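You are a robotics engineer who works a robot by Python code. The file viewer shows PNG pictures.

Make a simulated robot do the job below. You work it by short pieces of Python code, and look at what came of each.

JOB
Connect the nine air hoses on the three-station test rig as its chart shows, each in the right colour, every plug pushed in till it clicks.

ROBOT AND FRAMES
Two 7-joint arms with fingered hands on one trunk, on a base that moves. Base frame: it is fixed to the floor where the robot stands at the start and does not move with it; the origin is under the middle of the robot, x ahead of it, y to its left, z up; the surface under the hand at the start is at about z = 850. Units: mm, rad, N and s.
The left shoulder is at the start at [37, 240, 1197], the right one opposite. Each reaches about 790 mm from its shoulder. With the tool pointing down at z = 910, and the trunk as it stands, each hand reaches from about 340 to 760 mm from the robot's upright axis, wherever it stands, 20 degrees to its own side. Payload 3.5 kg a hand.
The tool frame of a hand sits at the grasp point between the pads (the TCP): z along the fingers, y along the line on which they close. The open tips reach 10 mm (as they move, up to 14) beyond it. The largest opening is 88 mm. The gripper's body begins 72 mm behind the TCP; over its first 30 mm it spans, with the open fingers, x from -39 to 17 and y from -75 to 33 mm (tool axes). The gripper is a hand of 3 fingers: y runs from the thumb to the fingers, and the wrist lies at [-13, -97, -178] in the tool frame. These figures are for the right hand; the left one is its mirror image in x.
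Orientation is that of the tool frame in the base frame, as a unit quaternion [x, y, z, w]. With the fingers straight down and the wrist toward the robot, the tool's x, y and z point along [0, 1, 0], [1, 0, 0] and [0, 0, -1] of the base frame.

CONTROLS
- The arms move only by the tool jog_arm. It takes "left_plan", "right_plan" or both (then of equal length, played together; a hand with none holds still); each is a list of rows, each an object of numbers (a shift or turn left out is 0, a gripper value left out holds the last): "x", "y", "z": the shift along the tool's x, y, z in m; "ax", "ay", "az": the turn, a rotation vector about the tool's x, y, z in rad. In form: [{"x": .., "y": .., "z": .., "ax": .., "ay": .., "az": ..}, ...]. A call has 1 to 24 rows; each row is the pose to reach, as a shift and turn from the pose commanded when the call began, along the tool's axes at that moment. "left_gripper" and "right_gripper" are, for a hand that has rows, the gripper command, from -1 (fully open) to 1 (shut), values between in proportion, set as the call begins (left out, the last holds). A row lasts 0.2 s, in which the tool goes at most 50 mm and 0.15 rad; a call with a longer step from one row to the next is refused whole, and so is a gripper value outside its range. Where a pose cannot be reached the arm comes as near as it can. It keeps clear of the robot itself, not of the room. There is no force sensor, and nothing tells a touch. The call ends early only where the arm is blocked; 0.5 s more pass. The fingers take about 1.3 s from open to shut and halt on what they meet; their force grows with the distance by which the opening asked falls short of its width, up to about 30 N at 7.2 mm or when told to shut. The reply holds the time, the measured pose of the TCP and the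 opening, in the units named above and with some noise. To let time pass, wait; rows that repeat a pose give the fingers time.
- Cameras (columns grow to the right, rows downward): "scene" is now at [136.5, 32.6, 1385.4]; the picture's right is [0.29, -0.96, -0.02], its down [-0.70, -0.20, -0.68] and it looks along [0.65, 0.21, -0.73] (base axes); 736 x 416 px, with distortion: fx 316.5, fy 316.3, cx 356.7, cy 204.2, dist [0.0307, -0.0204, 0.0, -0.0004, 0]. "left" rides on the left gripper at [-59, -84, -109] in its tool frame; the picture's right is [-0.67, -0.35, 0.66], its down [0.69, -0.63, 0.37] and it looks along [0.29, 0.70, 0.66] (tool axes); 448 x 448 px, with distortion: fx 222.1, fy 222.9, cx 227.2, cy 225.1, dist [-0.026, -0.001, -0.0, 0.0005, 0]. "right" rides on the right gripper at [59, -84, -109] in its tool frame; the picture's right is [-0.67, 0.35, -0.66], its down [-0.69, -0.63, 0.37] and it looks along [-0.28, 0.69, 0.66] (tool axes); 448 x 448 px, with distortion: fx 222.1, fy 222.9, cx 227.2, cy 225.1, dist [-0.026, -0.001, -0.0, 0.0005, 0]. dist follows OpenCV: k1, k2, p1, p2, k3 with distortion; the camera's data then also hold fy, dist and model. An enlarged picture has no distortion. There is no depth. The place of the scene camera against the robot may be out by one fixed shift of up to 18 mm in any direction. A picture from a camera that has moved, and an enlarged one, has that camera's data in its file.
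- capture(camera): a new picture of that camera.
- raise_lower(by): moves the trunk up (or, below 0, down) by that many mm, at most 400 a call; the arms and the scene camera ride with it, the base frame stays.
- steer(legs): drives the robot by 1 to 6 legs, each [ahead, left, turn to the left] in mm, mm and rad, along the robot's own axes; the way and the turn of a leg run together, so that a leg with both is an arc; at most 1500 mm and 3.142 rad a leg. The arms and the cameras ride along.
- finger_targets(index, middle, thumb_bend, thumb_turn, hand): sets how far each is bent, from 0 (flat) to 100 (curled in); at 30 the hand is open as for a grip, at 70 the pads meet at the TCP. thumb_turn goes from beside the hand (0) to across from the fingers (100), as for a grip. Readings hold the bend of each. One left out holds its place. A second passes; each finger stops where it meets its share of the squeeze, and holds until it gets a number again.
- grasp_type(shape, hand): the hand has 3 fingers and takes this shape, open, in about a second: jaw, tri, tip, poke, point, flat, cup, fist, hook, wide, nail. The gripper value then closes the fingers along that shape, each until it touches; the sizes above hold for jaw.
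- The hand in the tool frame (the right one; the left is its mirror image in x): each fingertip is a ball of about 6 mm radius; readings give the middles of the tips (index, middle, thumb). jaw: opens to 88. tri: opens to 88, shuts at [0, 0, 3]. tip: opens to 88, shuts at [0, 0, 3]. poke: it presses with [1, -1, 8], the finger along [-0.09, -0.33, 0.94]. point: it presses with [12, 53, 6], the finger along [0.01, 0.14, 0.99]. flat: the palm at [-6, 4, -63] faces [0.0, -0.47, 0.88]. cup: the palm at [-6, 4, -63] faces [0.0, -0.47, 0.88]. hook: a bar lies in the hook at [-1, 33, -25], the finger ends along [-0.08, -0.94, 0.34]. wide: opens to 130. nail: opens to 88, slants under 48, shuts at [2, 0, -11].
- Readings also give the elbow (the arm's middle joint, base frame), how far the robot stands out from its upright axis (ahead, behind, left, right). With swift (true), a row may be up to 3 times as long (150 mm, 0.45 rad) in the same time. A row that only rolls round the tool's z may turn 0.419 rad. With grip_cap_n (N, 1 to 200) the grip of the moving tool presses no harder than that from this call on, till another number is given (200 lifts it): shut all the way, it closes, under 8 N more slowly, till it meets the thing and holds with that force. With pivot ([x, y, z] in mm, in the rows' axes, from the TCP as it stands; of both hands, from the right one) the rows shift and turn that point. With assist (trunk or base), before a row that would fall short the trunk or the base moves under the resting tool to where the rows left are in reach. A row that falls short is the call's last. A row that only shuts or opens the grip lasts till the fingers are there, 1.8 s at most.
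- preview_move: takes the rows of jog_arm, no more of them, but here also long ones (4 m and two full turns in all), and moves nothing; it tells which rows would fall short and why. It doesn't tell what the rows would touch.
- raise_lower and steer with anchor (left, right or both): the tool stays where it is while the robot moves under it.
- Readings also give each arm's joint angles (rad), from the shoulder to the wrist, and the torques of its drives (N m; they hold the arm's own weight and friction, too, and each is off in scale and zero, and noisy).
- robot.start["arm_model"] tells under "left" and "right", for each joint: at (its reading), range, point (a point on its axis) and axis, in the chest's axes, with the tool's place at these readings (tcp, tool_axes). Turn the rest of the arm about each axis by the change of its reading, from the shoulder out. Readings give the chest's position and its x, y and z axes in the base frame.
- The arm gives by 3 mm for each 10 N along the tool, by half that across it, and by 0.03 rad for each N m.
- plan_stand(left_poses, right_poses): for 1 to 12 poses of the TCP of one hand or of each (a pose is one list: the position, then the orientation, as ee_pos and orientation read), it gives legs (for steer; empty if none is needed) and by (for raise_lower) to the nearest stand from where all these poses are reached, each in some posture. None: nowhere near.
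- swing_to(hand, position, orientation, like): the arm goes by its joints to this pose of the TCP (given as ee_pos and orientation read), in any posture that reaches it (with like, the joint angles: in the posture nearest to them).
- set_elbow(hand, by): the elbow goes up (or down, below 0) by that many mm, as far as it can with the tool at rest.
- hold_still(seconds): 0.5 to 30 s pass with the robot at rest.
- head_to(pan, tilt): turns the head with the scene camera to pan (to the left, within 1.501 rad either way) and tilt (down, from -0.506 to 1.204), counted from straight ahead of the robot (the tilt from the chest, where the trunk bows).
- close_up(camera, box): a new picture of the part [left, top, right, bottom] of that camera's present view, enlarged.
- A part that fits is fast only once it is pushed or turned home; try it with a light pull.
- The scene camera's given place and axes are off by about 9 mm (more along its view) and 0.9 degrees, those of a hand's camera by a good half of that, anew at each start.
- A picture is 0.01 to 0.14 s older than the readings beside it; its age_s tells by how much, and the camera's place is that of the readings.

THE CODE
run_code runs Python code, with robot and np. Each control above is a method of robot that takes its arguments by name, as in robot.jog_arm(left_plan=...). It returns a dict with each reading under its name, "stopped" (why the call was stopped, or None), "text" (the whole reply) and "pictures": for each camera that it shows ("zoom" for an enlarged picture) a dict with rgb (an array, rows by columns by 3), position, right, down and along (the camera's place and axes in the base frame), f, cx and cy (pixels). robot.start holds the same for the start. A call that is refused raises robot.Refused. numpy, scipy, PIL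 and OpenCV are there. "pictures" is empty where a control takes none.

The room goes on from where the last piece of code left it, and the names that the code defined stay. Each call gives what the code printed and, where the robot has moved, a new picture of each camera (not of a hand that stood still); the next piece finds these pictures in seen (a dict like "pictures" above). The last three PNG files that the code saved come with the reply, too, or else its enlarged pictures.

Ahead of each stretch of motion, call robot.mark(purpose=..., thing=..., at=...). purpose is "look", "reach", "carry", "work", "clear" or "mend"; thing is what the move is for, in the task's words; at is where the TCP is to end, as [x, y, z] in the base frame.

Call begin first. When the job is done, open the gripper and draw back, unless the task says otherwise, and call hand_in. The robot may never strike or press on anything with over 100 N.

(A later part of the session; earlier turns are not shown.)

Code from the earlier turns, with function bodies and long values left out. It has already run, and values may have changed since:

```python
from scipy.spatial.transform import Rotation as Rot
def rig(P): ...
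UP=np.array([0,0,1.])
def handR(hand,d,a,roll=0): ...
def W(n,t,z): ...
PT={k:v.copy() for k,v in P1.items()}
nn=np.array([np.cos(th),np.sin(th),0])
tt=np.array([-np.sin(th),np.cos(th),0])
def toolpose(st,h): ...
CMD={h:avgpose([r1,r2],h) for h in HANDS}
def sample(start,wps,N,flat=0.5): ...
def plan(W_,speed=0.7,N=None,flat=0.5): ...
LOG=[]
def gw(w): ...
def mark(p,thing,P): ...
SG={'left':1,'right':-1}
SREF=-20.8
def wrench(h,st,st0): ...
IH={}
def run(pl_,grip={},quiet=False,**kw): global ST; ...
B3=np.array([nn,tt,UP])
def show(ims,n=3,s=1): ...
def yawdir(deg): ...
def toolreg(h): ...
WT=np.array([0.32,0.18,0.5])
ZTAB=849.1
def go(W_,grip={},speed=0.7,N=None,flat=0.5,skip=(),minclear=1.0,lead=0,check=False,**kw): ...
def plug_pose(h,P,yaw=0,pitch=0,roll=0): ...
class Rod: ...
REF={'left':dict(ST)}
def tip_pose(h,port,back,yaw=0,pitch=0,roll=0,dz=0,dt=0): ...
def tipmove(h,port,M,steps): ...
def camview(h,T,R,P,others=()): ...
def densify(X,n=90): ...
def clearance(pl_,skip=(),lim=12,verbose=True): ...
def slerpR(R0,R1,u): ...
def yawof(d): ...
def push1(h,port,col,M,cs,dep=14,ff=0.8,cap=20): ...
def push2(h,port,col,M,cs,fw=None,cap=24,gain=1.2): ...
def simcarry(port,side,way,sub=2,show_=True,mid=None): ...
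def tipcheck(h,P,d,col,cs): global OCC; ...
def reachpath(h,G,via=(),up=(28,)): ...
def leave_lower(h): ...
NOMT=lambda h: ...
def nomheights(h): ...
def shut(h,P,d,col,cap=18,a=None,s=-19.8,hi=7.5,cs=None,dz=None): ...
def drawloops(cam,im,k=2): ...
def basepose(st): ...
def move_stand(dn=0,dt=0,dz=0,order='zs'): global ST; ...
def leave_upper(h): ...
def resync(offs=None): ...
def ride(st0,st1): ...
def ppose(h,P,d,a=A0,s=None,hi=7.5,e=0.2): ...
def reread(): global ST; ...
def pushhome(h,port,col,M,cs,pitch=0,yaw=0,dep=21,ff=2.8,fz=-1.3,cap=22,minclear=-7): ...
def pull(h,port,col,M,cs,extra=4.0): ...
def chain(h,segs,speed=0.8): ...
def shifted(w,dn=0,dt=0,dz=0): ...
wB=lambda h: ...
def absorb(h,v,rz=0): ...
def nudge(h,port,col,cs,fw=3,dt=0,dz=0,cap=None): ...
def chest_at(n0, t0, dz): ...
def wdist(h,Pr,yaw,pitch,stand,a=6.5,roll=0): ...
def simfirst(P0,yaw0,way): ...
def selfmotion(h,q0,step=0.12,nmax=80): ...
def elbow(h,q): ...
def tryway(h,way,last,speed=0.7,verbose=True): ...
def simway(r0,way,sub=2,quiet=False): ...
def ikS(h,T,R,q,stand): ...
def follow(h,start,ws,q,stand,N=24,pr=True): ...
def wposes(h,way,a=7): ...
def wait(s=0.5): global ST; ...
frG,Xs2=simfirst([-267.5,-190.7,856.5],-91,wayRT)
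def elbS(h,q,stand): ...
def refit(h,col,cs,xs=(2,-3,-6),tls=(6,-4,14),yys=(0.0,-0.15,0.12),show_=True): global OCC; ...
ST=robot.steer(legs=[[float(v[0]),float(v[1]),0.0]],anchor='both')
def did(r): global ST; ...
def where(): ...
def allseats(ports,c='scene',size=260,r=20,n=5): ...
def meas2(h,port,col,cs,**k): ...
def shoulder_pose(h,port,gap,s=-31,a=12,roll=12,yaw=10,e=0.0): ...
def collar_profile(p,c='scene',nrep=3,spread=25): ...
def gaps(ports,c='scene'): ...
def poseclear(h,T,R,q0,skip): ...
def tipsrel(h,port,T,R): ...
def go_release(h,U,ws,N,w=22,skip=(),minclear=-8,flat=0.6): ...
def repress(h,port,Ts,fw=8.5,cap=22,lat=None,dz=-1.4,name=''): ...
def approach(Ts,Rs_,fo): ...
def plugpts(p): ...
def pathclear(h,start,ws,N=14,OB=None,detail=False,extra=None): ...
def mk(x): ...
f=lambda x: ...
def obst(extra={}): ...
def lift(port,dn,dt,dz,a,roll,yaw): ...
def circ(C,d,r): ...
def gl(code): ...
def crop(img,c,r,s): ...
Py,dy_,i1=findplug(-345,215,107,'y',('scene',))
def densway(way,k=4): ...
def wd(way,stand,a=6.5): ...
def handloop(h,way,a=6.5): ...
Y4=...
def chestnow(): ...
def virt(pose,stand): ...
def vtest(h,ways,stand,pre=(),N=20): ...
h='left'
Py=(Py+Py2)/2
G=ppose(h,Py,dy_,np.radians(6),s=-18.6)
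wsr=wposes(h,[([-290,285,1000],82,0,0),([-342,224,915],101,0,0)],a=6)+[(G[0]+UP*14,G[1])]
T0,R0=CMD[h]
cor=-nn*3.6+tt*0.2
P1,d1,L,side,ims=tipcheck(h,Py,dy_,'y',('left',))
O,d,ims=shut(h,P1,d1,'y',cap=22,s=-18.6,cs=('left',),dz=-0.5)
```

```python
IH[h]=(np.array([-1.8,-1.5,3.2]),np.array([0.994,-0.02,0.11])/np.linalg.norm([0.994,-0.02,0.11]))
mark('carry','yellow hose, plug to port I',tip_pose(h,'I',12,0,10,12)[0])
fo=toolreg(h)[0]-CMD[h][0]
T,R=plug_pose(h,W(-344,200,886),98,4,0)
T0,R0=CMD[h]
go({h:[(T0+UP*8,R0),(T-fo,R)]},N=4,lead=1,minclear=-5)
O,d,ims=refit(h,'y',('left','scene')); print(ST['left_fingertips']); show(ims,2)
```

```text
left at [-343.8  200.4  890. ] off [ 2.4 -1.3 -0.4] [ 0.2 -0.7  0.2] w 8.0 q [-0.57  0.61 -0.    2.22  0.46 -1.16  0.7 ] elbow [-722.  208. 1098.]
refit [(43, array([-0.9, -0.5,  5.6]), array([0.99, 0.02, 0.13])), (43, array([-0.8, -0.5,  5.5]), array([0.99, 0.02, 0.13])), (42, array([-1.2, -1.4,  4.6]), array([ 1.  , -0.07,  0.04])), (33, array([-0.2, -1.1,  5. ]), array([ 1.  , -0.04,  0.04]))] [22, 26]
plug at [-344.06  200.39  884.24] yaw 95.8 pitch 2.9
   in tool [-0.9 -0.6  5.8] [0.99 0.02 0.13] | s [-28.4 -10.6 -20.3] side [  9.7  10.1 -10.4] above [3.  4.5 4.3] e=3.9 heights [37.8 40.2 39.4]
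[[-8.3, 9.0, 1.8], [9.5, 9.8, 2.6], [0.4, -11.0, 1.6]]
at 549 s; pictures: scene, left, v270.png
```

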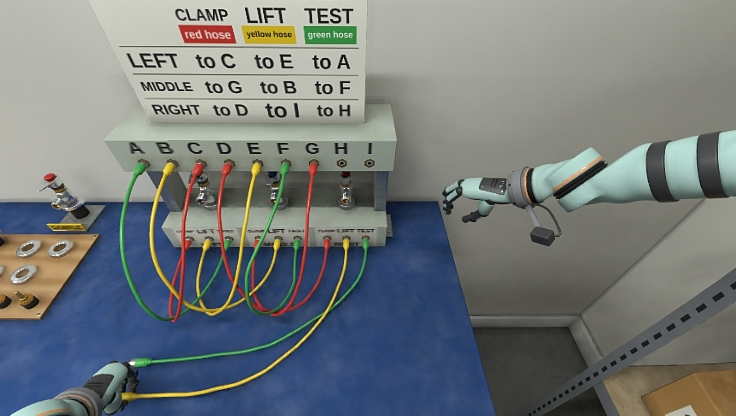

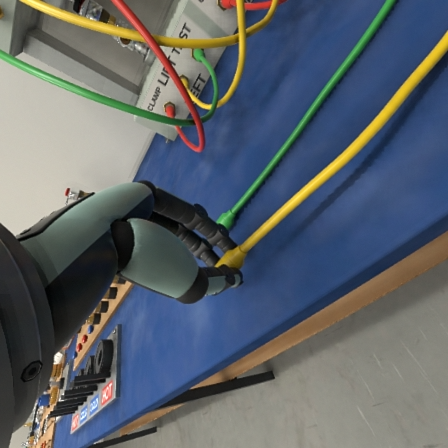

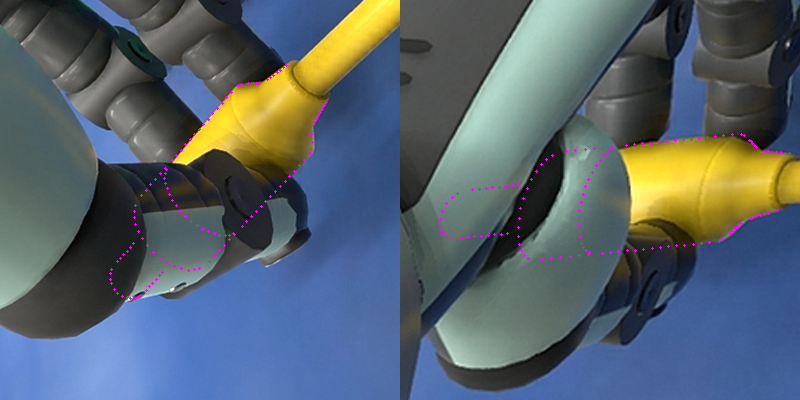

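```python
for hh in ('left','right'):
    print(hh); last=None
    for l in LOG:
        if hh+'_fingertips' not in l: continue
        w_=l[hh+'_width']; P_=rig(np.array(l[hh+'_ee_pos']))
        if w_<13 and l['clock']>170 and (last is None or np.linalg.norm(P_-last)>8):
            print('  ',l['clock'],P_.round(0),w_,l[hh+'_fingertips']); last=P_
        if w_>=13: last=None
```

```text
, 9.9, 3.1], [-0.4, -12.1, 2.0]]
   176.4 [ -45.  -57. 1115.] 9.3 [[-2.5, 10.4, 3.1], [9.2, 9.9, 3.1], [-0.4, -12.1, 2.0]]
   177.7 [ -32.  -55. 1120.] 7.6 [[-4.9, 8.8, 3.2], [9.2, 9.9, 3.1], [-1.1, -11.8, 2.9]]
   179.1 [ -22.  -58. 1124.] 7.6 [[-5.4, 10.1, 4.2], [9.0, 8.5, 3.2], [-2.5, -11.9, 3.4]]
   203.6 [-97. 344. 863.] 7.9 [[-5.0, 12.6, 4.1], [9.9, 10.6, 3.7], [-0.1, -13.3, 2.6]]
   206.7 [-96. 349. 862.] 7.6 [[-5.5, 9.9, 4.2], [9.1, 10.0, 3.8], [0.6, -14.6, 2.6]]
   211.3 [ -42.   52. 1113.] 8.0 [[-4.8, 8.8, 3.5], [9.7, 8.3, 2.8], [0.3, -12.1, 2.3]]
   212.9 [ -35.   51. 1120.] 7.1 [[-4.8, 9.9, 4.3], [9.7, 8.3, 2.8], [-0.2, -10.3, 2.2]]
   214.1 [ -29.   56. 1127.] 6.6 [[-4.8, 9.9, 4.3], [10.3, 8.7, 3.0], [-1.0, -9.4, 2.5]]
   216.3 [ -21.   56. 1128.] 6.5 [[-4.6, 12.3, 4.0], [7.6, 8.3, 3.1], [-2.9, -9.3, 2.6]]
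   232.8 [-126.  126.  977.] 8.7 [[-4.1, 9.1, 4.3], [9.8, 9.8, 2.5], [-0.2, -12.3, 1.6]]
   234.1 [-124.  127.  912.] 8.5 [[-4.4, 9.0, 3.9], [9.8, 9.8, 2.5], [0.8, -11.3, 2.1]]
   236.0 [-43.  -1. 887.] 8.5 [[-4.4, 9.0, 3.9], [9.8, 9.8, 2.5], [1.5, -11.3, 1.8]]
   237.2 [-32.  -1. 888.] 8.5 [[-4.6, 8.4, 2.4], [9.8, 9.8, 2.5], [1.0, -11.6, 1.3]]
   238.8 [-17.   0. 889.] 8.4 [[-2.8, 10.1, 3.0], [9.8, 9.8, 2.5], [-1.3, -11.0, 2.2]]
   269.9 [-138.  376.  862.] 8.9 [[-4.5, 9.1, 3.6], [8.6, 9.0, 3.1], [-0.2, -14.3, 2.7]]
   274.7 [-50.  47. 886.] 8.0 [[-4.9, 9.0, 2.8], [10.2, 7.5, 2.7], [0.4, -12.8, 2.0]]
   276.4 [-31.  47. 890.] 8.0 [[-4.9, 9.0, 2.8], [10.2, 7.5, 2.7], [0.4, -12.8, 2.0]]
   277.9 [-18.  48. 890.] 7.9 [[-8.6, 9.5, 4.0], [8.4, 8.4, 2.9], [-5.1, -11.0, 2.1]]
   317.3 [-238.  247.  861.] 8.1 [[-3.9, 9.1, 3.9], [8.6, 11.2, 3.2], [-1.5, -12.6, 1.2]]
   321.3 [-46. 122. 888.] 7.1 [[-10.4, 8.1, 3.1], [8.6, 11.2, 3.2], [-1.5, -12.6, 1.2]]
   325.0 [-35. 118. 892.] 6.7 [[-3.4, 9.9, 3.4], [8.6, 7.7, 1.9], [-1.9, -11.2, 3.6]]
   327.9 [-38. 126. 889.] 7.7 [[-3.4, 9.9, 3.4], [9.2, 11.3, 3.5], [3.3, -11.7, 2.0]]
   330.1 [-22. 122. 890.] 8.1 [[-7.1, 8.8, 4.1], [9.2, 11.3, 3.5], [-0.2, -10.8, 2.8]]
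   333.4 [-24. 122. 886.] 11.9 [[-6.0, 8.8, 3.1], [9.8, 10.4, 3.0], [-1.4, -10.6, 2.1]]
   360.2 [-152.  296.  863.] 5.2 [[-5.2, 9.5, 4.8], [9.2, 9.9, 4.1], [-0.4, -13.8, 2.3]]
   361.5 [-153.  289.  873.] 2.6 [[-7.1, 8.1, 4.3], [11.0, 9.3, 3.6], [-0.3, -12.6, 2.8]]
   366.2 [-47. 171. 890.] 3.2 [[-3.3, 9.6, 3.5], [8.6, 7.9, 3.5], [-1.3, -12.4, 2.8]]
   367.3 [-36. 168. 888.] 3.1 [[-3.3, 9.6, 3.5], [8.6, 7.9, 3.5], [0.1, -10.9, 3.2]]
   370.1 [-17. 169. 890.] 2.6 [[-6.3, 9.1, 4.3], [8.6, 7.9, 3.5], [-0.8, -12.3, 2.9]]
   377.6 [-185.  332.  860.] 8.4 [[-4.3, 10.2, 3.6], [10.0, 9.1, 4.3], [-0.5, -13.5, 2.9]]
   382.6 [-45. 216. 889.] 3.3 [[-6.1, 9.1, 2.9], [8.6, 9.9, 5.4], [0.6, -10.3, 3.0]]
   384.4 [-34. 218. 890.] 3.1 [[-6.4, 10.3, 3.5], [8.7, 10.3, 5.0], [0.6, -10.3, 3.0]]
   385.9 [-21. 218. 891.] 2.1 [[-8.1, 10.0, 4.2], [8.5, 9.8, 5.6], [-1.4, -11.2, 3.0]]
   547.8 [-349.  216.  860.] 10.6 [[-5.2, 8.6, 3.1], [9.5, 9.8, 2.6], [0.2, -11.8, 1.4]]
   549.2 [-344.  200.  890.] 8.0 [[-8.3, 9.0, 1.8], [9.5, 9.8, 2.6], [0.4, -11.0, 1.6]]
right
   189.8 [-102. -272.  860.] 10.8 [[5.2, 11.5, 3.6], [-9.7, 11.3, 3.0], [1.1, -11.8, 2.2]]
   194.0 [ -43. -121.  885.] 10.6 [[4.2, 10.7, 3.3], [-9.7, 11.3, 3.0], [-0.3, -10.9, 2.5]]
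   195.2 [ -31. -124.  887.] 9.5 [[6.3, 8.5, 2.6], [-9.0, 9.3, 2.6], [0.6, -11.5, 1.8]]
   196.5 [ -23. -122.  891.] 8.7 [[4.0, 10.4, 2.9], [-9.8, 10.3, 2.7], [1.0, -11.2, 2.5]]
   249.8 [-302. -346.  861.] 11.5 [[5.3, 11.1, 4.2], [-9.1, 11.8, 2.5], [-0.1, -15.5, 2.7]]
   252.0 [-302. -345.  862.] 10.2 [[5.8, 9.6, 4.9], [-10.2, 11.2, 2.1], [-0.2, -12.3, 1.8]]
   258.1 [ -38.  161. 1115.] 7.8 [[5.3, 9.8, 3.7], [-9.1, 10.3, 2.0], [-0.4, -9.8, 2.1]]
   259.4 [ -33.  166. 1126.] 7.8 [[5.3, 9.8, 3.7], [-9.1, 10.3, 2.0], [-0.4, -9.8, 2.1]]
   260.9 [ -21.  164. 1127.] 7.7 [[6.2, 10.9, 3.6], [-7.2, 10.1, 1.9], [4.9, -10.7, 1.8]]
   285.4 [ -80. -347.  860.] 6.7 [[5.1, 9.4, 3.4], [-8.9, 11.4, 4.3], [0.1, -13.2, 2.4]]
   289.0 [ -47. -108. 1116.] 4.3 [[6.4, 5.4, 2.9], [-8.2, 10.2, 3.5], [-2.0, -9.8, 2.3]]
   293.3 [ -81. -341.  867.] 3.6 [[6.1, 5.8, 3.2], [-9.1, 9.0, 3.7], [-1.2, -11.2, 3.3]]
   297.0 [ -76. -344.  862.] 9.1 [[4.4, 13.5, 4.6], [-8.9, 10.1, 3.5], [-0.3, -13.9, 3.5]]
   301.9 [ -44. -108. 1115.] 6.1 [[5.4, 7.4, 4.0], [-9.1, 8.8, 2.4], [1.5, -13.4, 1.8]]
   303.1 [ -29. -108. 1121.] 6.2 [[5.4, 7.4, 4.0], [-9.2, 8.2, 1.7], [1.2, -11.6, 2.1]]
   305.1 [ -16. -109. 1126.] 5.9 [[5.9, 8.8, 4.3], [-8.4, 8.7, 2.6], [2.4, -12.5, 2.2]]
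   342.1 [-248. -286.  862.] 10.3 [[4.7, 9.8, 3.9], [-10.8, 10.8, 2.6], [0.1, -14.9, 2.4]]
   343.5 [-239. -266.  894.] 7.1 [[6.1, 8.1, 4.1], [-9.1, 9.2, 2.9], [-0.1, -12.5, 2.2]]
   348.8 [ -52.  224. 1123.] 7.1 [[6.1, 8.1, 4.1], [-8.9, 8.3, 2.2], [2.2, -12.1, 2.2]]
   349.9 [ -38.  219. 1125.] 7.1 [[6.1, 8.1, 4.1], [-8.9, 8.3, 2.2], [1.6, -11.6, 1.9]]
   351.1 [ -30.  224. 1125.] 7.1 [[6.1, 8.1, 4.1], [-9.2, 6.7, 1.9], [1.6, -11.6, 1.9]]
   352.9 [ -17.  222. 1127.] 7.1 [[4.7, 9.0, 4.0], [-8.8, 6.3, 2.4], [3.4, -12.0, 2.0]]
   400.2 [-243. -239.  861.] 11.0 [[4.6, 9.2, 3.6], [-9.1, 9.1, 2.7], [0.3, -11.9, 2.0]]
   402.4 [-243. -221.  895.] 8.2 [[4.6, 9.2, 3.6], [-7.4, 9.6, 3.9], [0.2, -10.6, 2.0]]
   408.1 [ -51.  110. 1122.] 7.9 [[4.6, 9.2, 3.6], [-7.4, 9.6, 3.9], [0.3, -11.2, 2.1]]
   409.2 [ -37.  112. 1122.] 7.9 [[4.6, 9.2, 3.6], [-7.4, 9.6, 3.9], [0.3, -11.2, 2.1]]
   410.4 [ -29.  111. 1124.] 7.9 [[4.6, 9.2, 3.6], [-7.4, 9.6, 3.9], [0.3, -11.2, 2.1]]
   412.0 [ -16.  111. 1126.] 7.9 [[4.6, 9.2, 3.6], [-7.8, 9.6, 3.4], [3.5, -11.0, 1.7]]
   420.7 [-146. -302.  861.] 8.3 [[5.1, 11.3, 3.7], [-9.8, 10.2, 3.3], [0.0, -11.4, 2.1]]
   423.5 [-231. -246.  923.] 6.4 [[3.9, 10.0, 3.9], [-9.8, 10.2, 3.3], [-1.1, -10.6, 1.8]]
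   428.2 [ -48.    1. 1119.] 6.8 [[6.0, 8.9, 3.0], [-9.1, 10.3, 3.1], [0.4, -11.3, 2.6]]
   429.5 [ -38.    0. 1122.] 5.8 [[4.9, 12.1, 4.1], [-9.2, 8.9, 1.7], [1.8, -10.0, 1.9]]
   434.8 [ -17.    0. 1128.] 6.5 [[4.5, 9.7, 4.2], [-8.6, 10.6, 3.5], [2.0, -10.1, 2.1]]
   439.0 [ -39.   -0. 1126.] 6.2 [[4.5, 10.3, 4.9], [-7.4, 8.9, 1.4], [-0.3, -10.8, 1.8]]
   441.4 [ -15.   -0. 1127.] 5.7 [[6.4, 10.2, 3.8], [-8.4, 9.3, 2.9], [2.0, -10.3, 2.2]]
   444.3 [ -37.   -0. 1126.] 6.1 [[5.2, 10.7, 3.6], [-9.7, 7.1, 1.9], [4.3, -10.1, 0.9]]
   446.0 [ -31.    6. 1127.] 6.4 [[6.1, 10.5, 4.4], [-9.4, 8.7, 1.9], [3.0, -10.1, 1.7]]
   450.1 [ -14.   -1. 1127.] 6.1 [[6.1, 11.0, 3.8], [-7.9, 9.7, 2.6], [3.7, -10.2, 1.9]]
   458.8 [-357. -260.  860.] 10.9 [[5.2, 9.6, 2.6], [-8.9, 10.9, 2.9], [0.4, -12.0, 2.8]]
   463.5 [-175. -215.  898.] 6.6 [[4.3, 8.5, 2.6], [-9.0, 10.9, 4.1], [-3.3, -9.3, 1.6]]
   480.7 [ -55. -168.  884.] 5.0 [[5.9, 7.3, 3.6], [-10.5, 9.6, 4.1], [0.3, -8.3, 1.5]]
   481.7 [ -44. -172.  886.] 5.0 [[5.9, 7.3, 3.6], [-10.5, 9.6, 4.1], [0.3, -8.3, 1.5]]
   482.7 [ -35. -173.  887.] 5.0 [[5.9, 7.3, 3.6], [-10.5, 9.6, 4.1], [0.3, -8.3, 1.5]]
   484.4 [ -26. -171.  891.] 5.0 [[5.9, 7.3, 3.6], [-8.8, 10.2, 3.8], [2.2, -8.7, 1.7]]
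   488.5 [ -35. -171.  888.] 7.5 [[4.7, 6.3, 3.2], [-8.3, 11.6, 2.2], [0.8, -7.6, 0.9]]
   490.9 [ -26. -170.  889.] 2.7 [[6.6, 5.6, 3.5], [-4.4, 11.2, 3.7], [4.2, -8.6, 2.1]]
   499.4 [ -27. -121.  888.] 8.3 [[6.3, 6.1, 3.1], [-9.3, 12.5, 3.4], [3.2, -10.2, 2.5]]
   505.4 [-30.  -2. 891.] 4.5 [[6.2, 7.0, 3.3], [-9.3, 10.5, 4.0], [2.0, -10.2, 3.1]]
   510.5 [-29.  45. 890.] 5.0 [[6.1, 6.8, 3.7], [-8.7, 11.5, 3.6], [2.0, -9.5, 3.3]]
   520.5 [-267. -191.  861.] 10.2 [[4.6, 11.2, 2.2], [-8.4, 11.4, 3.2], [0.0, -9.9, 1.7]]
   521.5 [-267. -195.  874.] 10.1 [[4.6, 11.2, 2.2], [-8.4, 11.4, 3.2], [0.0, -9.9, 1.7]]
   526.2 [ -45. -220.  888.] 9.1 [[6.1, 9.7, 3.5], [-10.5, 11.4, 2.6], [-0.8, -9.1, 1.5]]
   528.8 [ -30. -218.  888.] 9.3 [[6.1, 9.7, 3.5], [-9.4, 9.9, 3.1], [0.7, -10.6, 2.5]]
   530.3 [ -18. -219.  889.] 10.2 [[2.2, 10.9, 3.4], [-9.5, 11.3, 2.7], [3.7, -10.9, 1.3]]
   534.3 [ -27. -218.  886.] 7.8 [[6.1, 6.5, 3.6], [-9.4, 10.9, 2.0], [4.3, -8.9, 1.1]]
at 549 s; pictures: none, as the robot has not moved
```

```python
def gripshot(h,n=3):
    box=[180,210,280,310] if h=='left' else [168,210,268,310]
    return np.mean([robot.close_up(camera=h,box=box)['pictures']['zoom']['rgb'].astype(float) for i in range(n)],0).astype(np.uint8)
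ga=gripshot(h); wait(1.0); gb=gripshot(h)
print(ST['left_width'],ST['left_fingertips'],ST['left_bend'])
show([ga,gb,np.clip(128+3*(gb.astype(int)-ga),0,255).astype(np.uint8)],3)
```

```text
7.4 [[-9.0, 9.2, 3.0], [10.9, 8.5, 2.9], [-1.1, -12.2, 2.2]] [67.0, 67.0, 65.0, 100.0]
at 550 s; pictures: scene, v271.png
```

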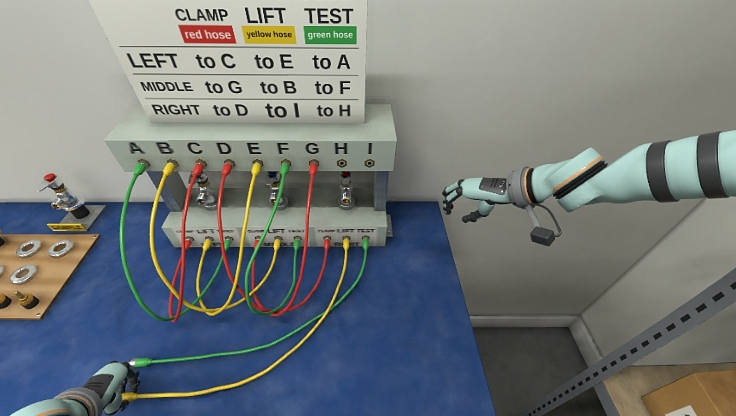

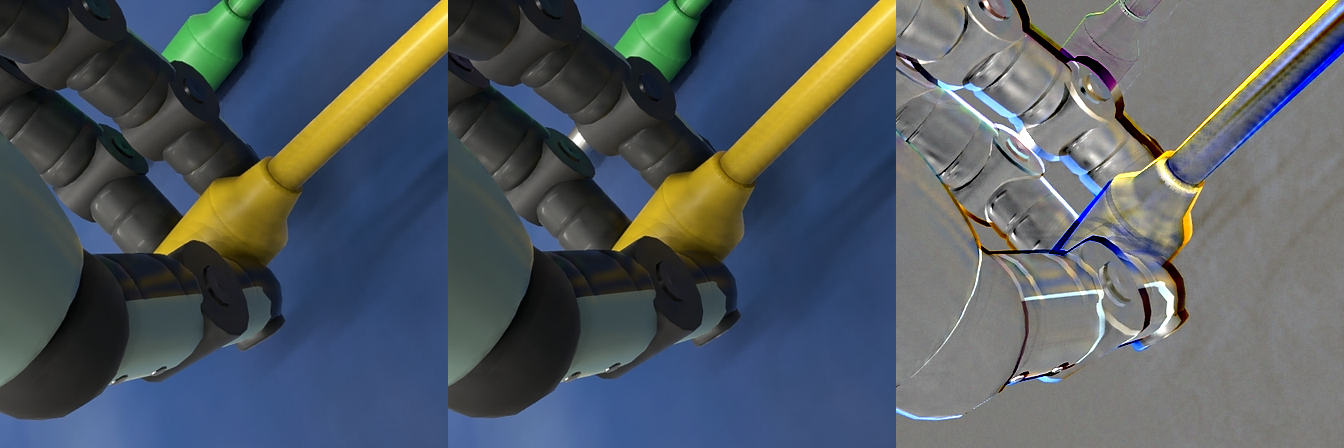

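```python
mark('mend','yellow hose, new grip on the plug for port I',W(-344,200,861))
T0,R0=CMD[h]; Rl=handR(h,yawdir(97),np.radians(6),0)
zt=toolpose(ST,h)[0][2]
go({h:[(T0-UP*(zt-862.3),Rl)]},N=3,minclear=-5)
print(nomheights(h))
run({h:(np.array([CMD[h][0]]*2),np.array([CMD[h][1]]*2))},{h:gw(25)})
T,R=toolreg(h); Pn=T+R@np.array([-1.5,-1,4.]); Pn[2]=856.6
P1,d1,L,side,ims=tipcheck(h,Pn,yawdir(97),'y',('left','scene'))
print(nomheights(h)); show(ims,2)
```

```text
left at [-343.8  199.5  862.5] off [ 2.5 -2.2 -0.3] [ 0.4 -0.8  0. ] w 7.8 q [-0.57  0.62 -0.02  2.11  0.47 -1.    0.66] elbow [-720.  214. 1102.]
[ 9.3  11.53 10.94]
left at [-344.1  199.6  862.2] off [ 2.1 -2.  -0.6] [ 0.2 -0.8  0.1] w 23.2 q [-0.57  0.62 -0.02  2.11  0.47 -1.    0.66] elbow [-720.  214. 1102.]
plug at [-344.31  198.76  855.52] yaw 103.9 pitch -0.1 inl [24, 75] / 134
   in tool [-2.  -1.5  6. ] [ 0.99 -0.12  0.11] | s [-26.3 -13.1 -17.2] side [ 19.1  20.3 -16.6] above [1.4 3.7 3.2] e=2.7 heights [ 8.4 10.7  9.1]
[ 9.02 11.19 10.64]
at 553 s; pictures: scene, left, v272.png
```

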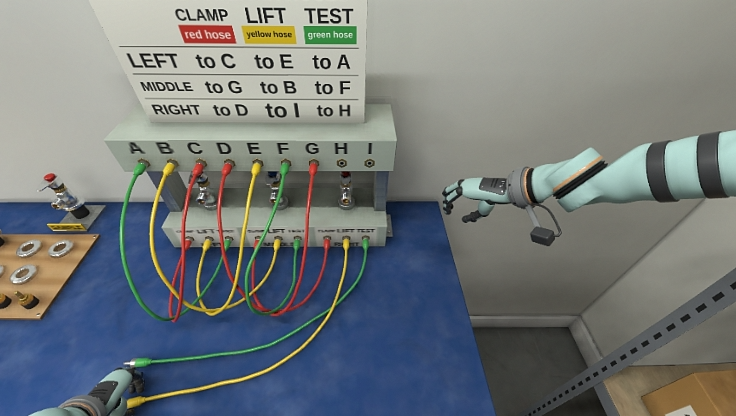

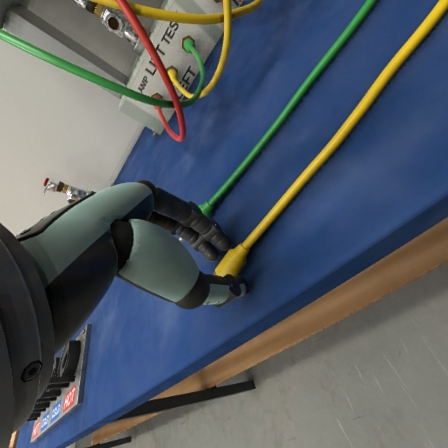

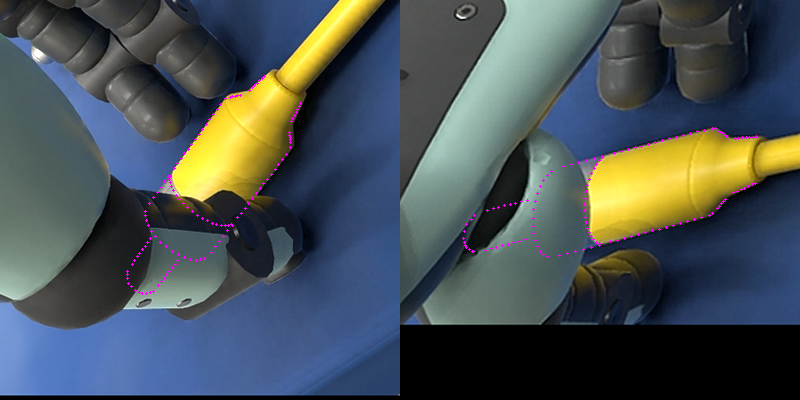

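```python
P1[2]=856.6; d1=yawdir(yawof(d1))
R=handR(h,d1,np.radians(5),-SG[h]*np.radians(2)); tp=NOMT(h)@R.T
T=P1+d1*(-16.8-SREF)-WT@tp; T=T+UP*(7.1-((T+tp)[:,2]-ZTAB).min())
print('target heights',(T+tp)[:,2]-ZTAB)
Tr,Rr=toolreg(h); Tk,Rk=toolpose(ST,h); T0,R0=CMD[h]
cor=T-Tr; cor[2]=T[2]-Tk[2]
Rc=R@Rr.T@R0
print(B3@cor,np.degrees(B3@Rot.from_matrix(Rc@R0.T).as_rotvec()))
go({h:[(T0+cor*0.7+UP*1.3,slerpR(R0,Rc,0.8)),(T0+cor,Rc)]},N=3,minclear=-5)
P2,d2,L,side,ims=tipcheck(h,P1,d1,'y',('left','scene'))
print(nomheights(h)); show(ims,2)
```

```text
target heights [7.1  8.99 8.2 ]
[-1.51  2.21 -2.21] [-1.02 -1.3   6.71]
left at [-345.4  203.6  860.3] off [ 2.4 -0.3 -0.2] [ 0.4 -0.5 -0. ] w 23.9 q [-0.58  0.54  0.01  2.11  0.41 -1.03  0.73] elbow [-727.  190. 1089.]
plug at [-344.28  198.9   855.32] yaw 104.2 pitch 1.0 inl [38, 70] / 146
   in tool [-5.  -0.8  4.9] [ 1.   -0.01  0.07] | s [-21.1  -7.8 -15.7] side [ 18.9  18.6 -17.5] above [0.9 2.7 3.5] e=2.5 heights [7.7 9.7 9.2]
[7.36 9.24 8.57]
at 554 s; pictures: scene, left, v273.png
```

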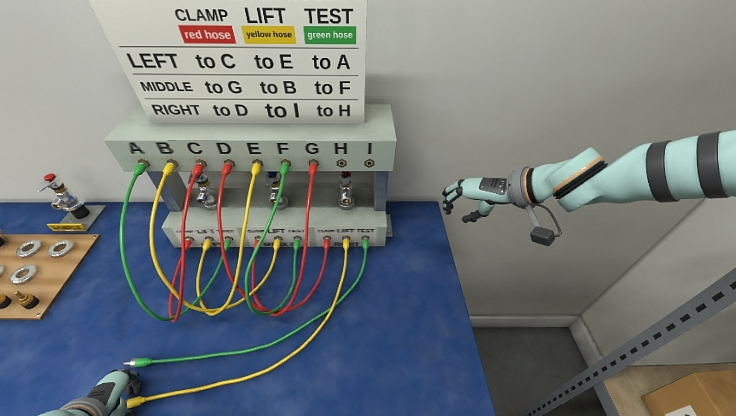

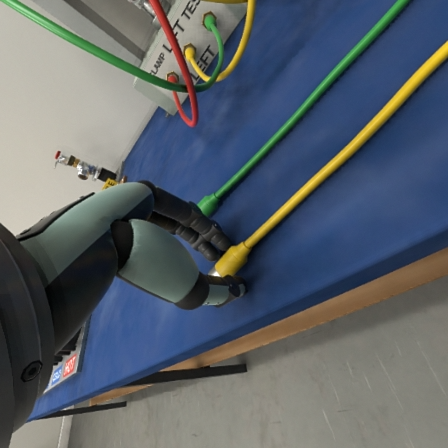

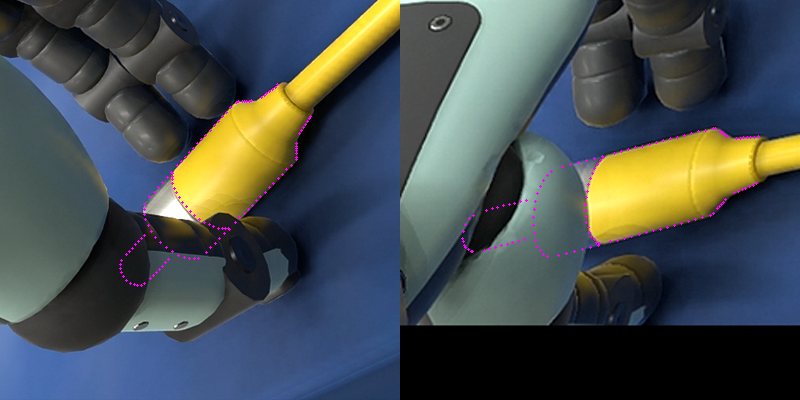

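```python
T0,R0=CMD[h]; REF[h]=dict(ST); T1=T0-UP*1.7-d1*0.8
run({h:(np.array([T1]*3),np.array([R0]*3))},{h:1},grip_cap_n=21)
print(nomheights(h),wrench(h,ST,REF[h]),ST['left_fingertips'])
O,d,ims=refit(h,'y',('left','scene')); ga=gripshot(h); show(ims+[ga],3)
```

```text
left at [-347.1  201.8  861.5] off [ 0.5 -1.2  2.7] [ 0.3 -0.3 -0. ] w 3.7 q [-0.58  0.54  0.01  2.11  0.42 -1.04  0.73] elbow [-727.  190. 1089.]
[ 8.52 10.4   9.82] (array([-1.62, -0.41,  7.27]), array([-0.15,  0.37,  0.03])) [[-4.7, 7.0, 3.5], [8.5, 7.1, 4.1], [0.5, -16.4, 3.2]]
refit [(52, array([-3.2, -4.7,  4.8]), array([ 1.  , -0.01,  0.03])), (30, array([-4.5, -4.6,  4.7]), array([0.99, 0.01, 0.12])), (27, array([-2.6, -2.8,  6.5]), array([0.99, 0.12, 0.1 ])), (26, array([-1.3, -2.3,  3.3]), array([ 0.98,  0.2 , -0.02]))] [22, 37]
plug at [-349.35  197.26  855.96] yaw 104.2 pitch 3.1
   in tool [-3.9 -5.   5. ] [ 1.   -0.01  0.03] | s [-21.7  -8.5 -16.4] side [ 12.   12.2 -11.4] above [1.5 1.3 2. ] e=1.7 heights [8.7 9.2 8.8]
at 555 s; pictures: scene, left, v274.png
```

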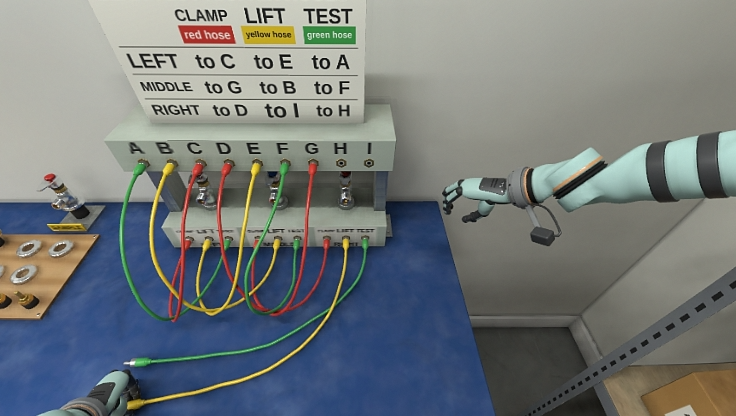

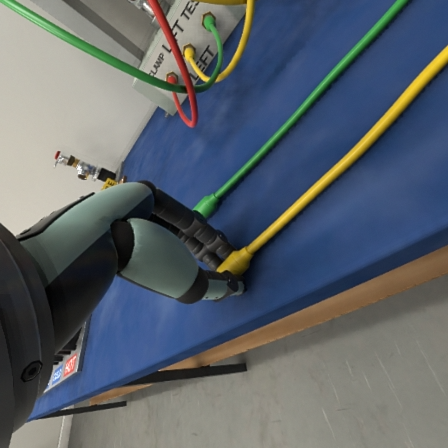

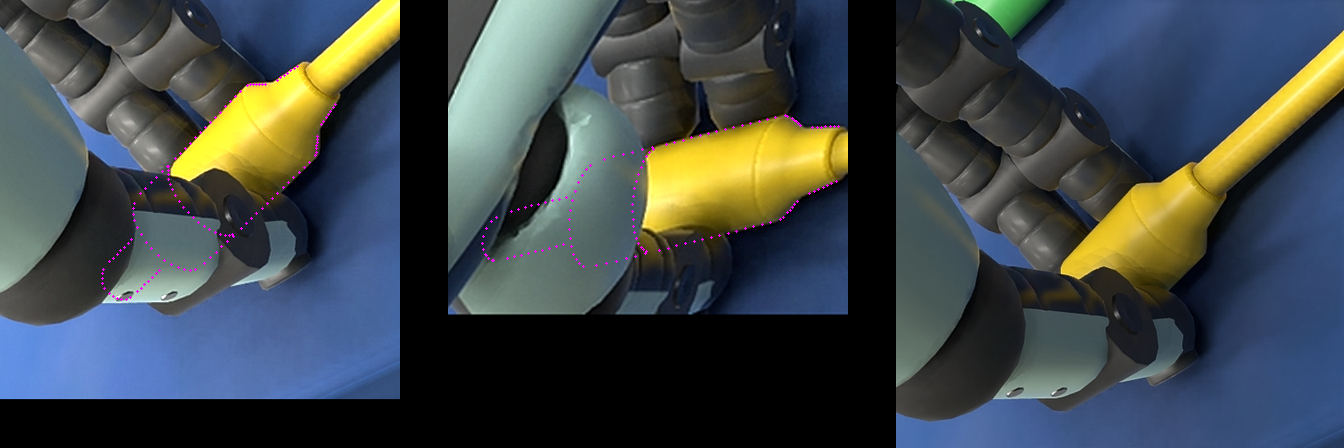

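```python
mark('carry','yellow hose, plug to port I',tip_pose(h,'I',12,0,10,12)[0])
T0,R0=CMD[h]; R1=Rot.from_euler('z',-3,degrees=True).as_matrix()@R0
go({h:[(T0+UP*10,R0),(T0+UP*24-tt*8+nn*3,R1)]},N=3,lead=1,minclear=-5)
ga=gripshot(h); O,d,ims=refit(h,'y',('left','scene')); print(ST['left_width'],ST['left_fingertips'])
wait(1.0); gb=gripshot(h)
print(ST['left_width'],ST['left_fingertips'],ST['left_bend'])
show(ims+[ga,gb,np.clip(128+3*(gb.astype(int)-ga),0,255).astype(np.uint8)],3)
```

```text
left at [-342.1  194.4  882.9] off [ 2.5 -0.6  0.1] [ 0.3 -0.3  0.3] w 3.0 q [-0.58  0.57  0.01  2.19  0.48 -1.1   0.73] elbow [-727.  201. 1094.]
refit [(66, array([-3.7, -5.6,  3.3]), array([0.99, 0.12, 0.02])), (46, array([-3.2, -5.1,  3.9]), array([ 0.98, -0.06, -0.21])), (43, array([-2.7, -4.1,  5.3]), array([ 0.98, -0.05, -0.21])), (33, array([-2.2, -3. ,  6.4]), array([ 0.98, -0.03, -0.19]))] [39, 31]
plug at [-346.31  189.6   878.41] yaw 94.2 pitch 3.8
   in tool [-3.9 -5.6  4.2] [0.99 0.12 0.02] | s [-22.   -5.  -15.8] side [11.4 11.6 -9.7] above [0.1 1.5 1.4] e=1.0 heights [29.5 32.  30.9]
3.0 [[-6.5, 5.6, 4.1], [10.4, 7.8, 3.1], [2.2, -14.7, 2.9]]
2.4 [[-5.6, 5.9, 4.4], [10.4, 7.8, 3.1], [0.6, -14.7, 1.9]] [67.0, 69.0, 65.0, 100.0]
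at 557 s; pictures: scene, left, v275.png
```

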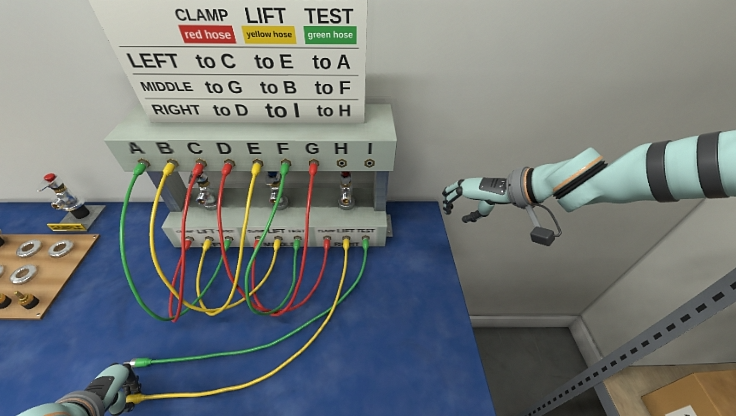

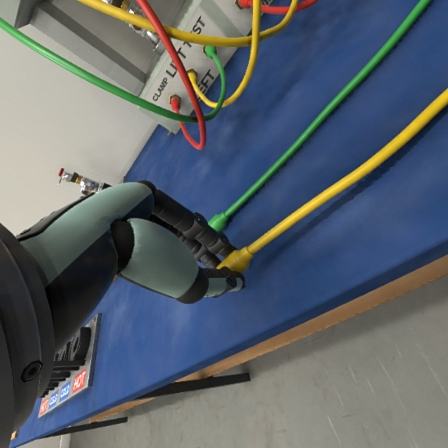

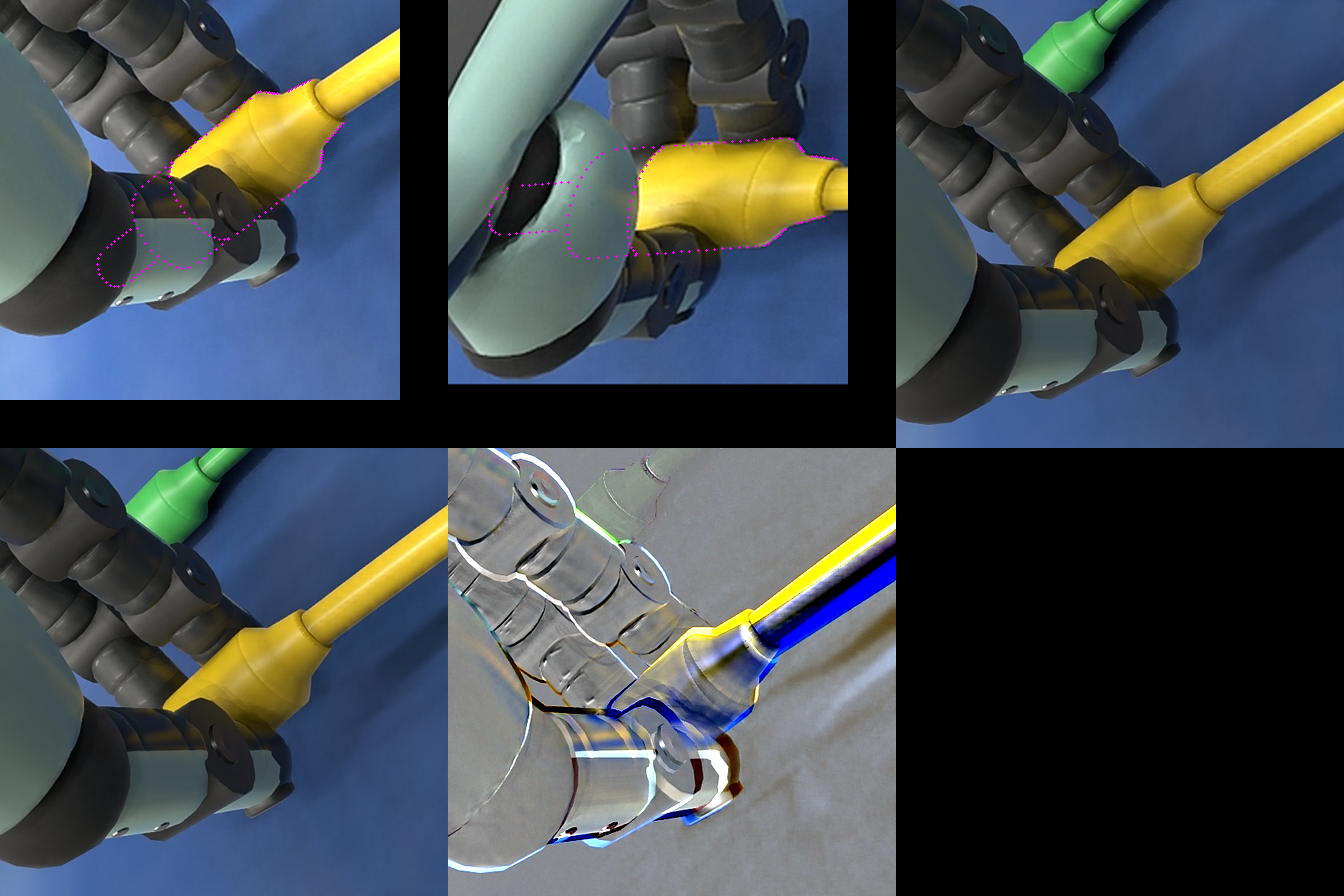

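```python
O,d,ims=refit(h,'y',('left','scene'),xs=(4,2),tls=(2,6),yys=(0.0,0.12))
T,R=toolreg(h); IH[h]=((O+d*SREF-T)@R,d@R); print(IH[h])
fo=toolreg(h)[0]-CMD[h][0]
ws,ok=tryway(h,[(p,y,pt,rl) for p,y,pt,rl in Y4[2:7]],tip_pose(h,'I',13,0,10,12),speed=0.65)
OB=obst({'g3':densify(frG.X*100,200)})
print(pathclear(h,CMD[h],ws,30,OB,True)); pl_=plan({h:ws},speed=0.65); print(clearance(pl_), sample(CMD[h],ws,4)[2])
print(camview('right',*toolpose(ST,'right'),PT['I']-nn*8,others=[('left',*ws[-1])]))
```

```text
refit [(78, array([-4.4, -4.5,  4.1]), array([1.  , 0.03, 0.01])), (78, array([-4.4, -4.5,  4.1]), array([1.  , 0.03, 0.01])), (77, array([-4.4, -4.5,  4.2]), array([1.  , 0.03, 0.01])), (43, array([-4.2, -4.1,  4.5]), array([1.  , 0.06, 0.04]))] [40, 41]
plug at [-345.2   189.02  877.49] yaw 99.3 pitch 4.5
   in tool [-4.6 -4.6  5. ] [1.   0.03 0.01] | s [-21.5  -5.5 -15.9] side [ 10.5  11.9 -10.3] above [0.6 2.  3.2] e=2.1 heights [29.2 31.9 31.7]
(array([-4.59, -4.57,  5.02]), array([1.  , 0.03, 0.01]))
24 rows; mine True [ 0.99  0.14 -0.24  1.19  1.61 -1.71 -0.47] | every row is in reach
[(17.8, ('pip', 'loopF'), 11), (19.2, ('tip', 'loopF'), 12), (29.6, ('tip', 'beam'), 29), (32.4, ('pip', 'loopB'), 5), (35.4, ('tip', 'table'), 0), (39.7, ('pip', 'loopA'), 3), (45.3, ('pip', 'loopC'), 7), (49.7, ('knuckle', 'loopF'), 11)]
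   loops: [(18.0, ('left', 'pip', 'F'), 10), (19.6, ('left', 'tip', 'F'), 11)]
18.02977008351815 14.164898591162533
(array([268., 145.]), 295, array([ 0.66,  0.75, -0.1 ]), [(17.9, 'knuckle'), (1.6, 'tip')])
at 557 s; pictures: scene, 6330_zoom.png, 6331_zoom.png, 6332_zoom.png
```

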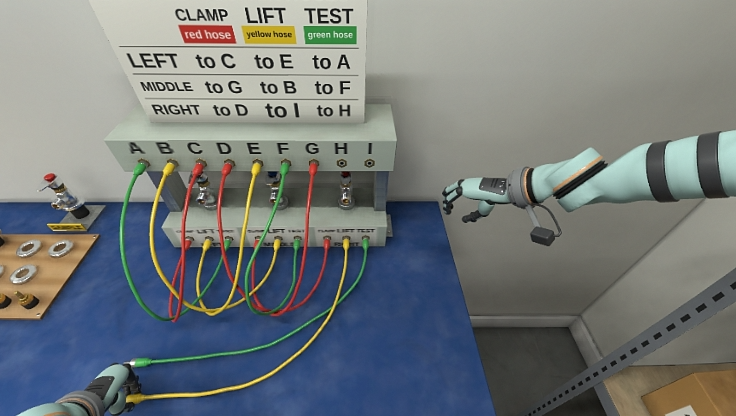

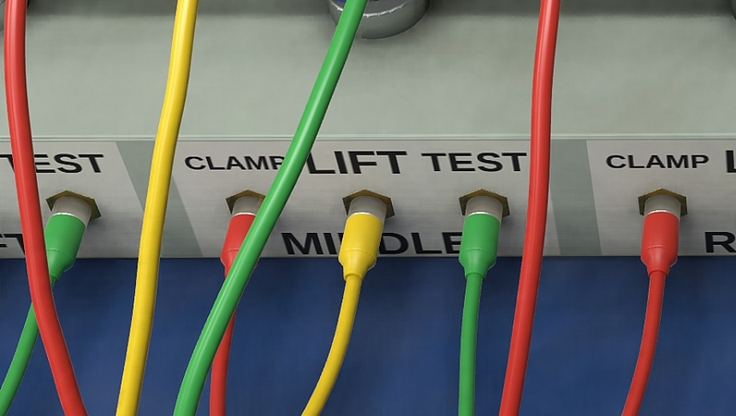

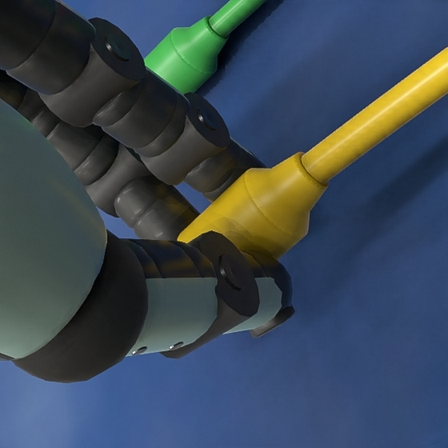

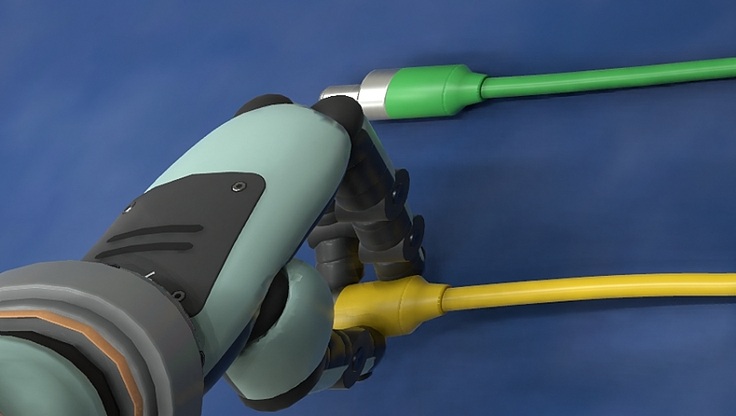

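```python
ws=[(T-fo*0.5,R) for T,R in ws]
go({h:ws},speed=0.65)
print(ST['left_width'],ST['left_fingertips'])
cs=('scene','left','right')
M=meas2(h,'I','y',cs,xs=(4.5,2),tls=(0,-8,6),yys=(0.0,-0.1,0.1)); show(M['ims'],3)
```

```text
loops: [(19.2, ('left', 'pip', 'F'), 10)]
left at [ -45.8 -226.4 1123.6] off [ 0.  -3.7  2.4] [ 0.  -0.5 -0.2] w 2.5 q [ 1.01  0.22 -0.38  1.24  1.68 -1.6  -0.45] elbow [-293.   51. 1175.]
2.5 [[-6.1, 5.1, 3.9], [9.8, 8.1, 3.2], [2.6, -13.9, 3.5]]
refit [(121, array([-5.3, -5.4,  5. ]), array([ 0.98,  0.17, -0.04])), (121, array([-5.3, -5.4,  5. ]), array([ 0.98,  0.17, -0.04])), (118, array([-5.3, -5.4,  5.1]), array([ 0.99,  0.17, -0.02])), (117, array([-5.3, -5.4,  5.1]), array([ 0.99,  0.17, -0.01]))] [72, 38, 30]
plug at [ -49.53 -222.4  1116.69] yaw -7.7 pitch 14.9
   in tool [-4.1 -5.4  4.8] [ 0.98  0.17 -0.04] | s [-21.   -4.8 -15.6] side [10.7 11.  -9.5] above [0.9 0.9 1.1] e=1.0 heights [270.3 274.5 268.3]
   I tip [-15.53  -6.98   4.96] collar [-29.61  -5.09   1.17] | tcp off [-0.64 -3.85  1.96]
at 563 s; pictures: scene, left, v276.png
```

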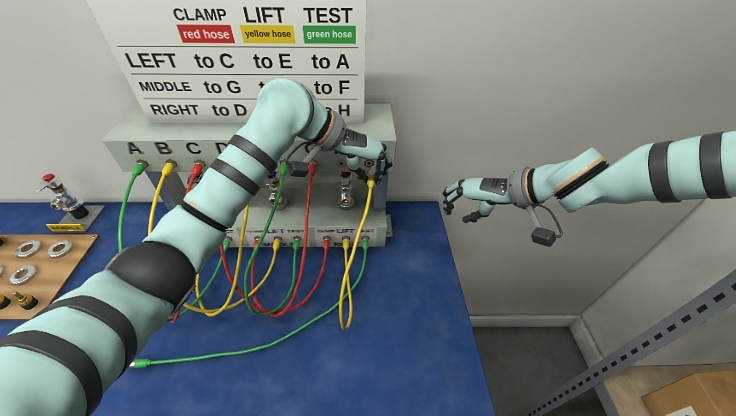

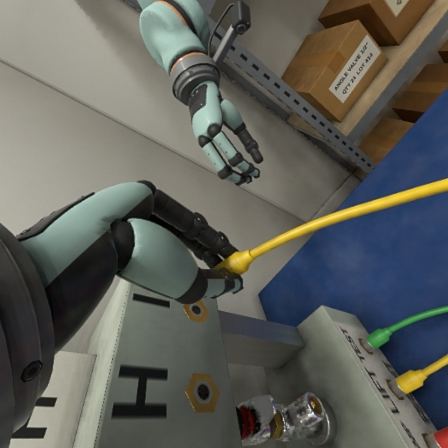

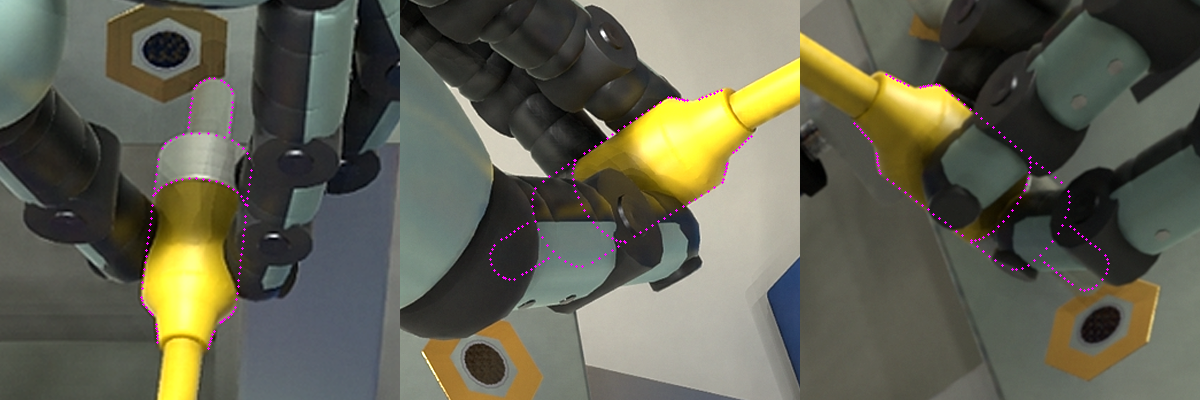

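```python
mark('work','yellow plug into port I',PT['I']-nn*19)
IH[h]=((M['O']+M['d']*SREF-M['T'])@M['R'],M['d']@M['R'])
go({h:tipmove(h,'I',M,[(-9,-2,10.5,0.8),(-3.5,0,8)])},N=3,skip=('I',),minclear=-3)
M=meas2(h,'I','y',cs,xs=(4.5,),tls=(0,-6),yys=(0.15,0.05)); REF[h]=dict(ST); show(M['ims'],3)
```

```text
left at [ -33.8 -222.2 1121.4] off [-0.2 -2.5  1.3] [ 0.2 -0.7  0. ] w 2.5 q [ 1.03  0.22 -0.38  1.16  1.66 -1.57 -0.34] elbow [-292.   48. 1184.]
refit [(119, array([-4.4, -5.7,  4.3]), array([ 0.99,  0.15, -0.03])), (118, array([-4.4, -5.6,  4.3]), array([ 0.99,  0.15, -0.03])), (117, array([-4.4, -5.6,  4.3]), array([ 0.99,  0.15, -0.04])), (116, array([-4.3, -5.7,  4.3]), array([ 0.99,  0.15, -0.02]))] [59, 44, 29]
plug at [ -39.2  -219.21 1115.57] yaw 1.1 pitch 7.2
   in tool [-4.4 -5.4  4.9] [ 0.99  0.15 -0.03] | s [-20.9  -4.7 -15.9] side [10.6 11.2 -9.8] above [1.  1.2 1.2] e=1.2 heights [269.6 272.  266.3]
   I tip [-3.99  1.48 -0.84] collar [-18.57   1.19  -2.68] | tcp off [-0.91 -3.01  1.73]
at 564 s; pictures: scene, left, v277.png
```

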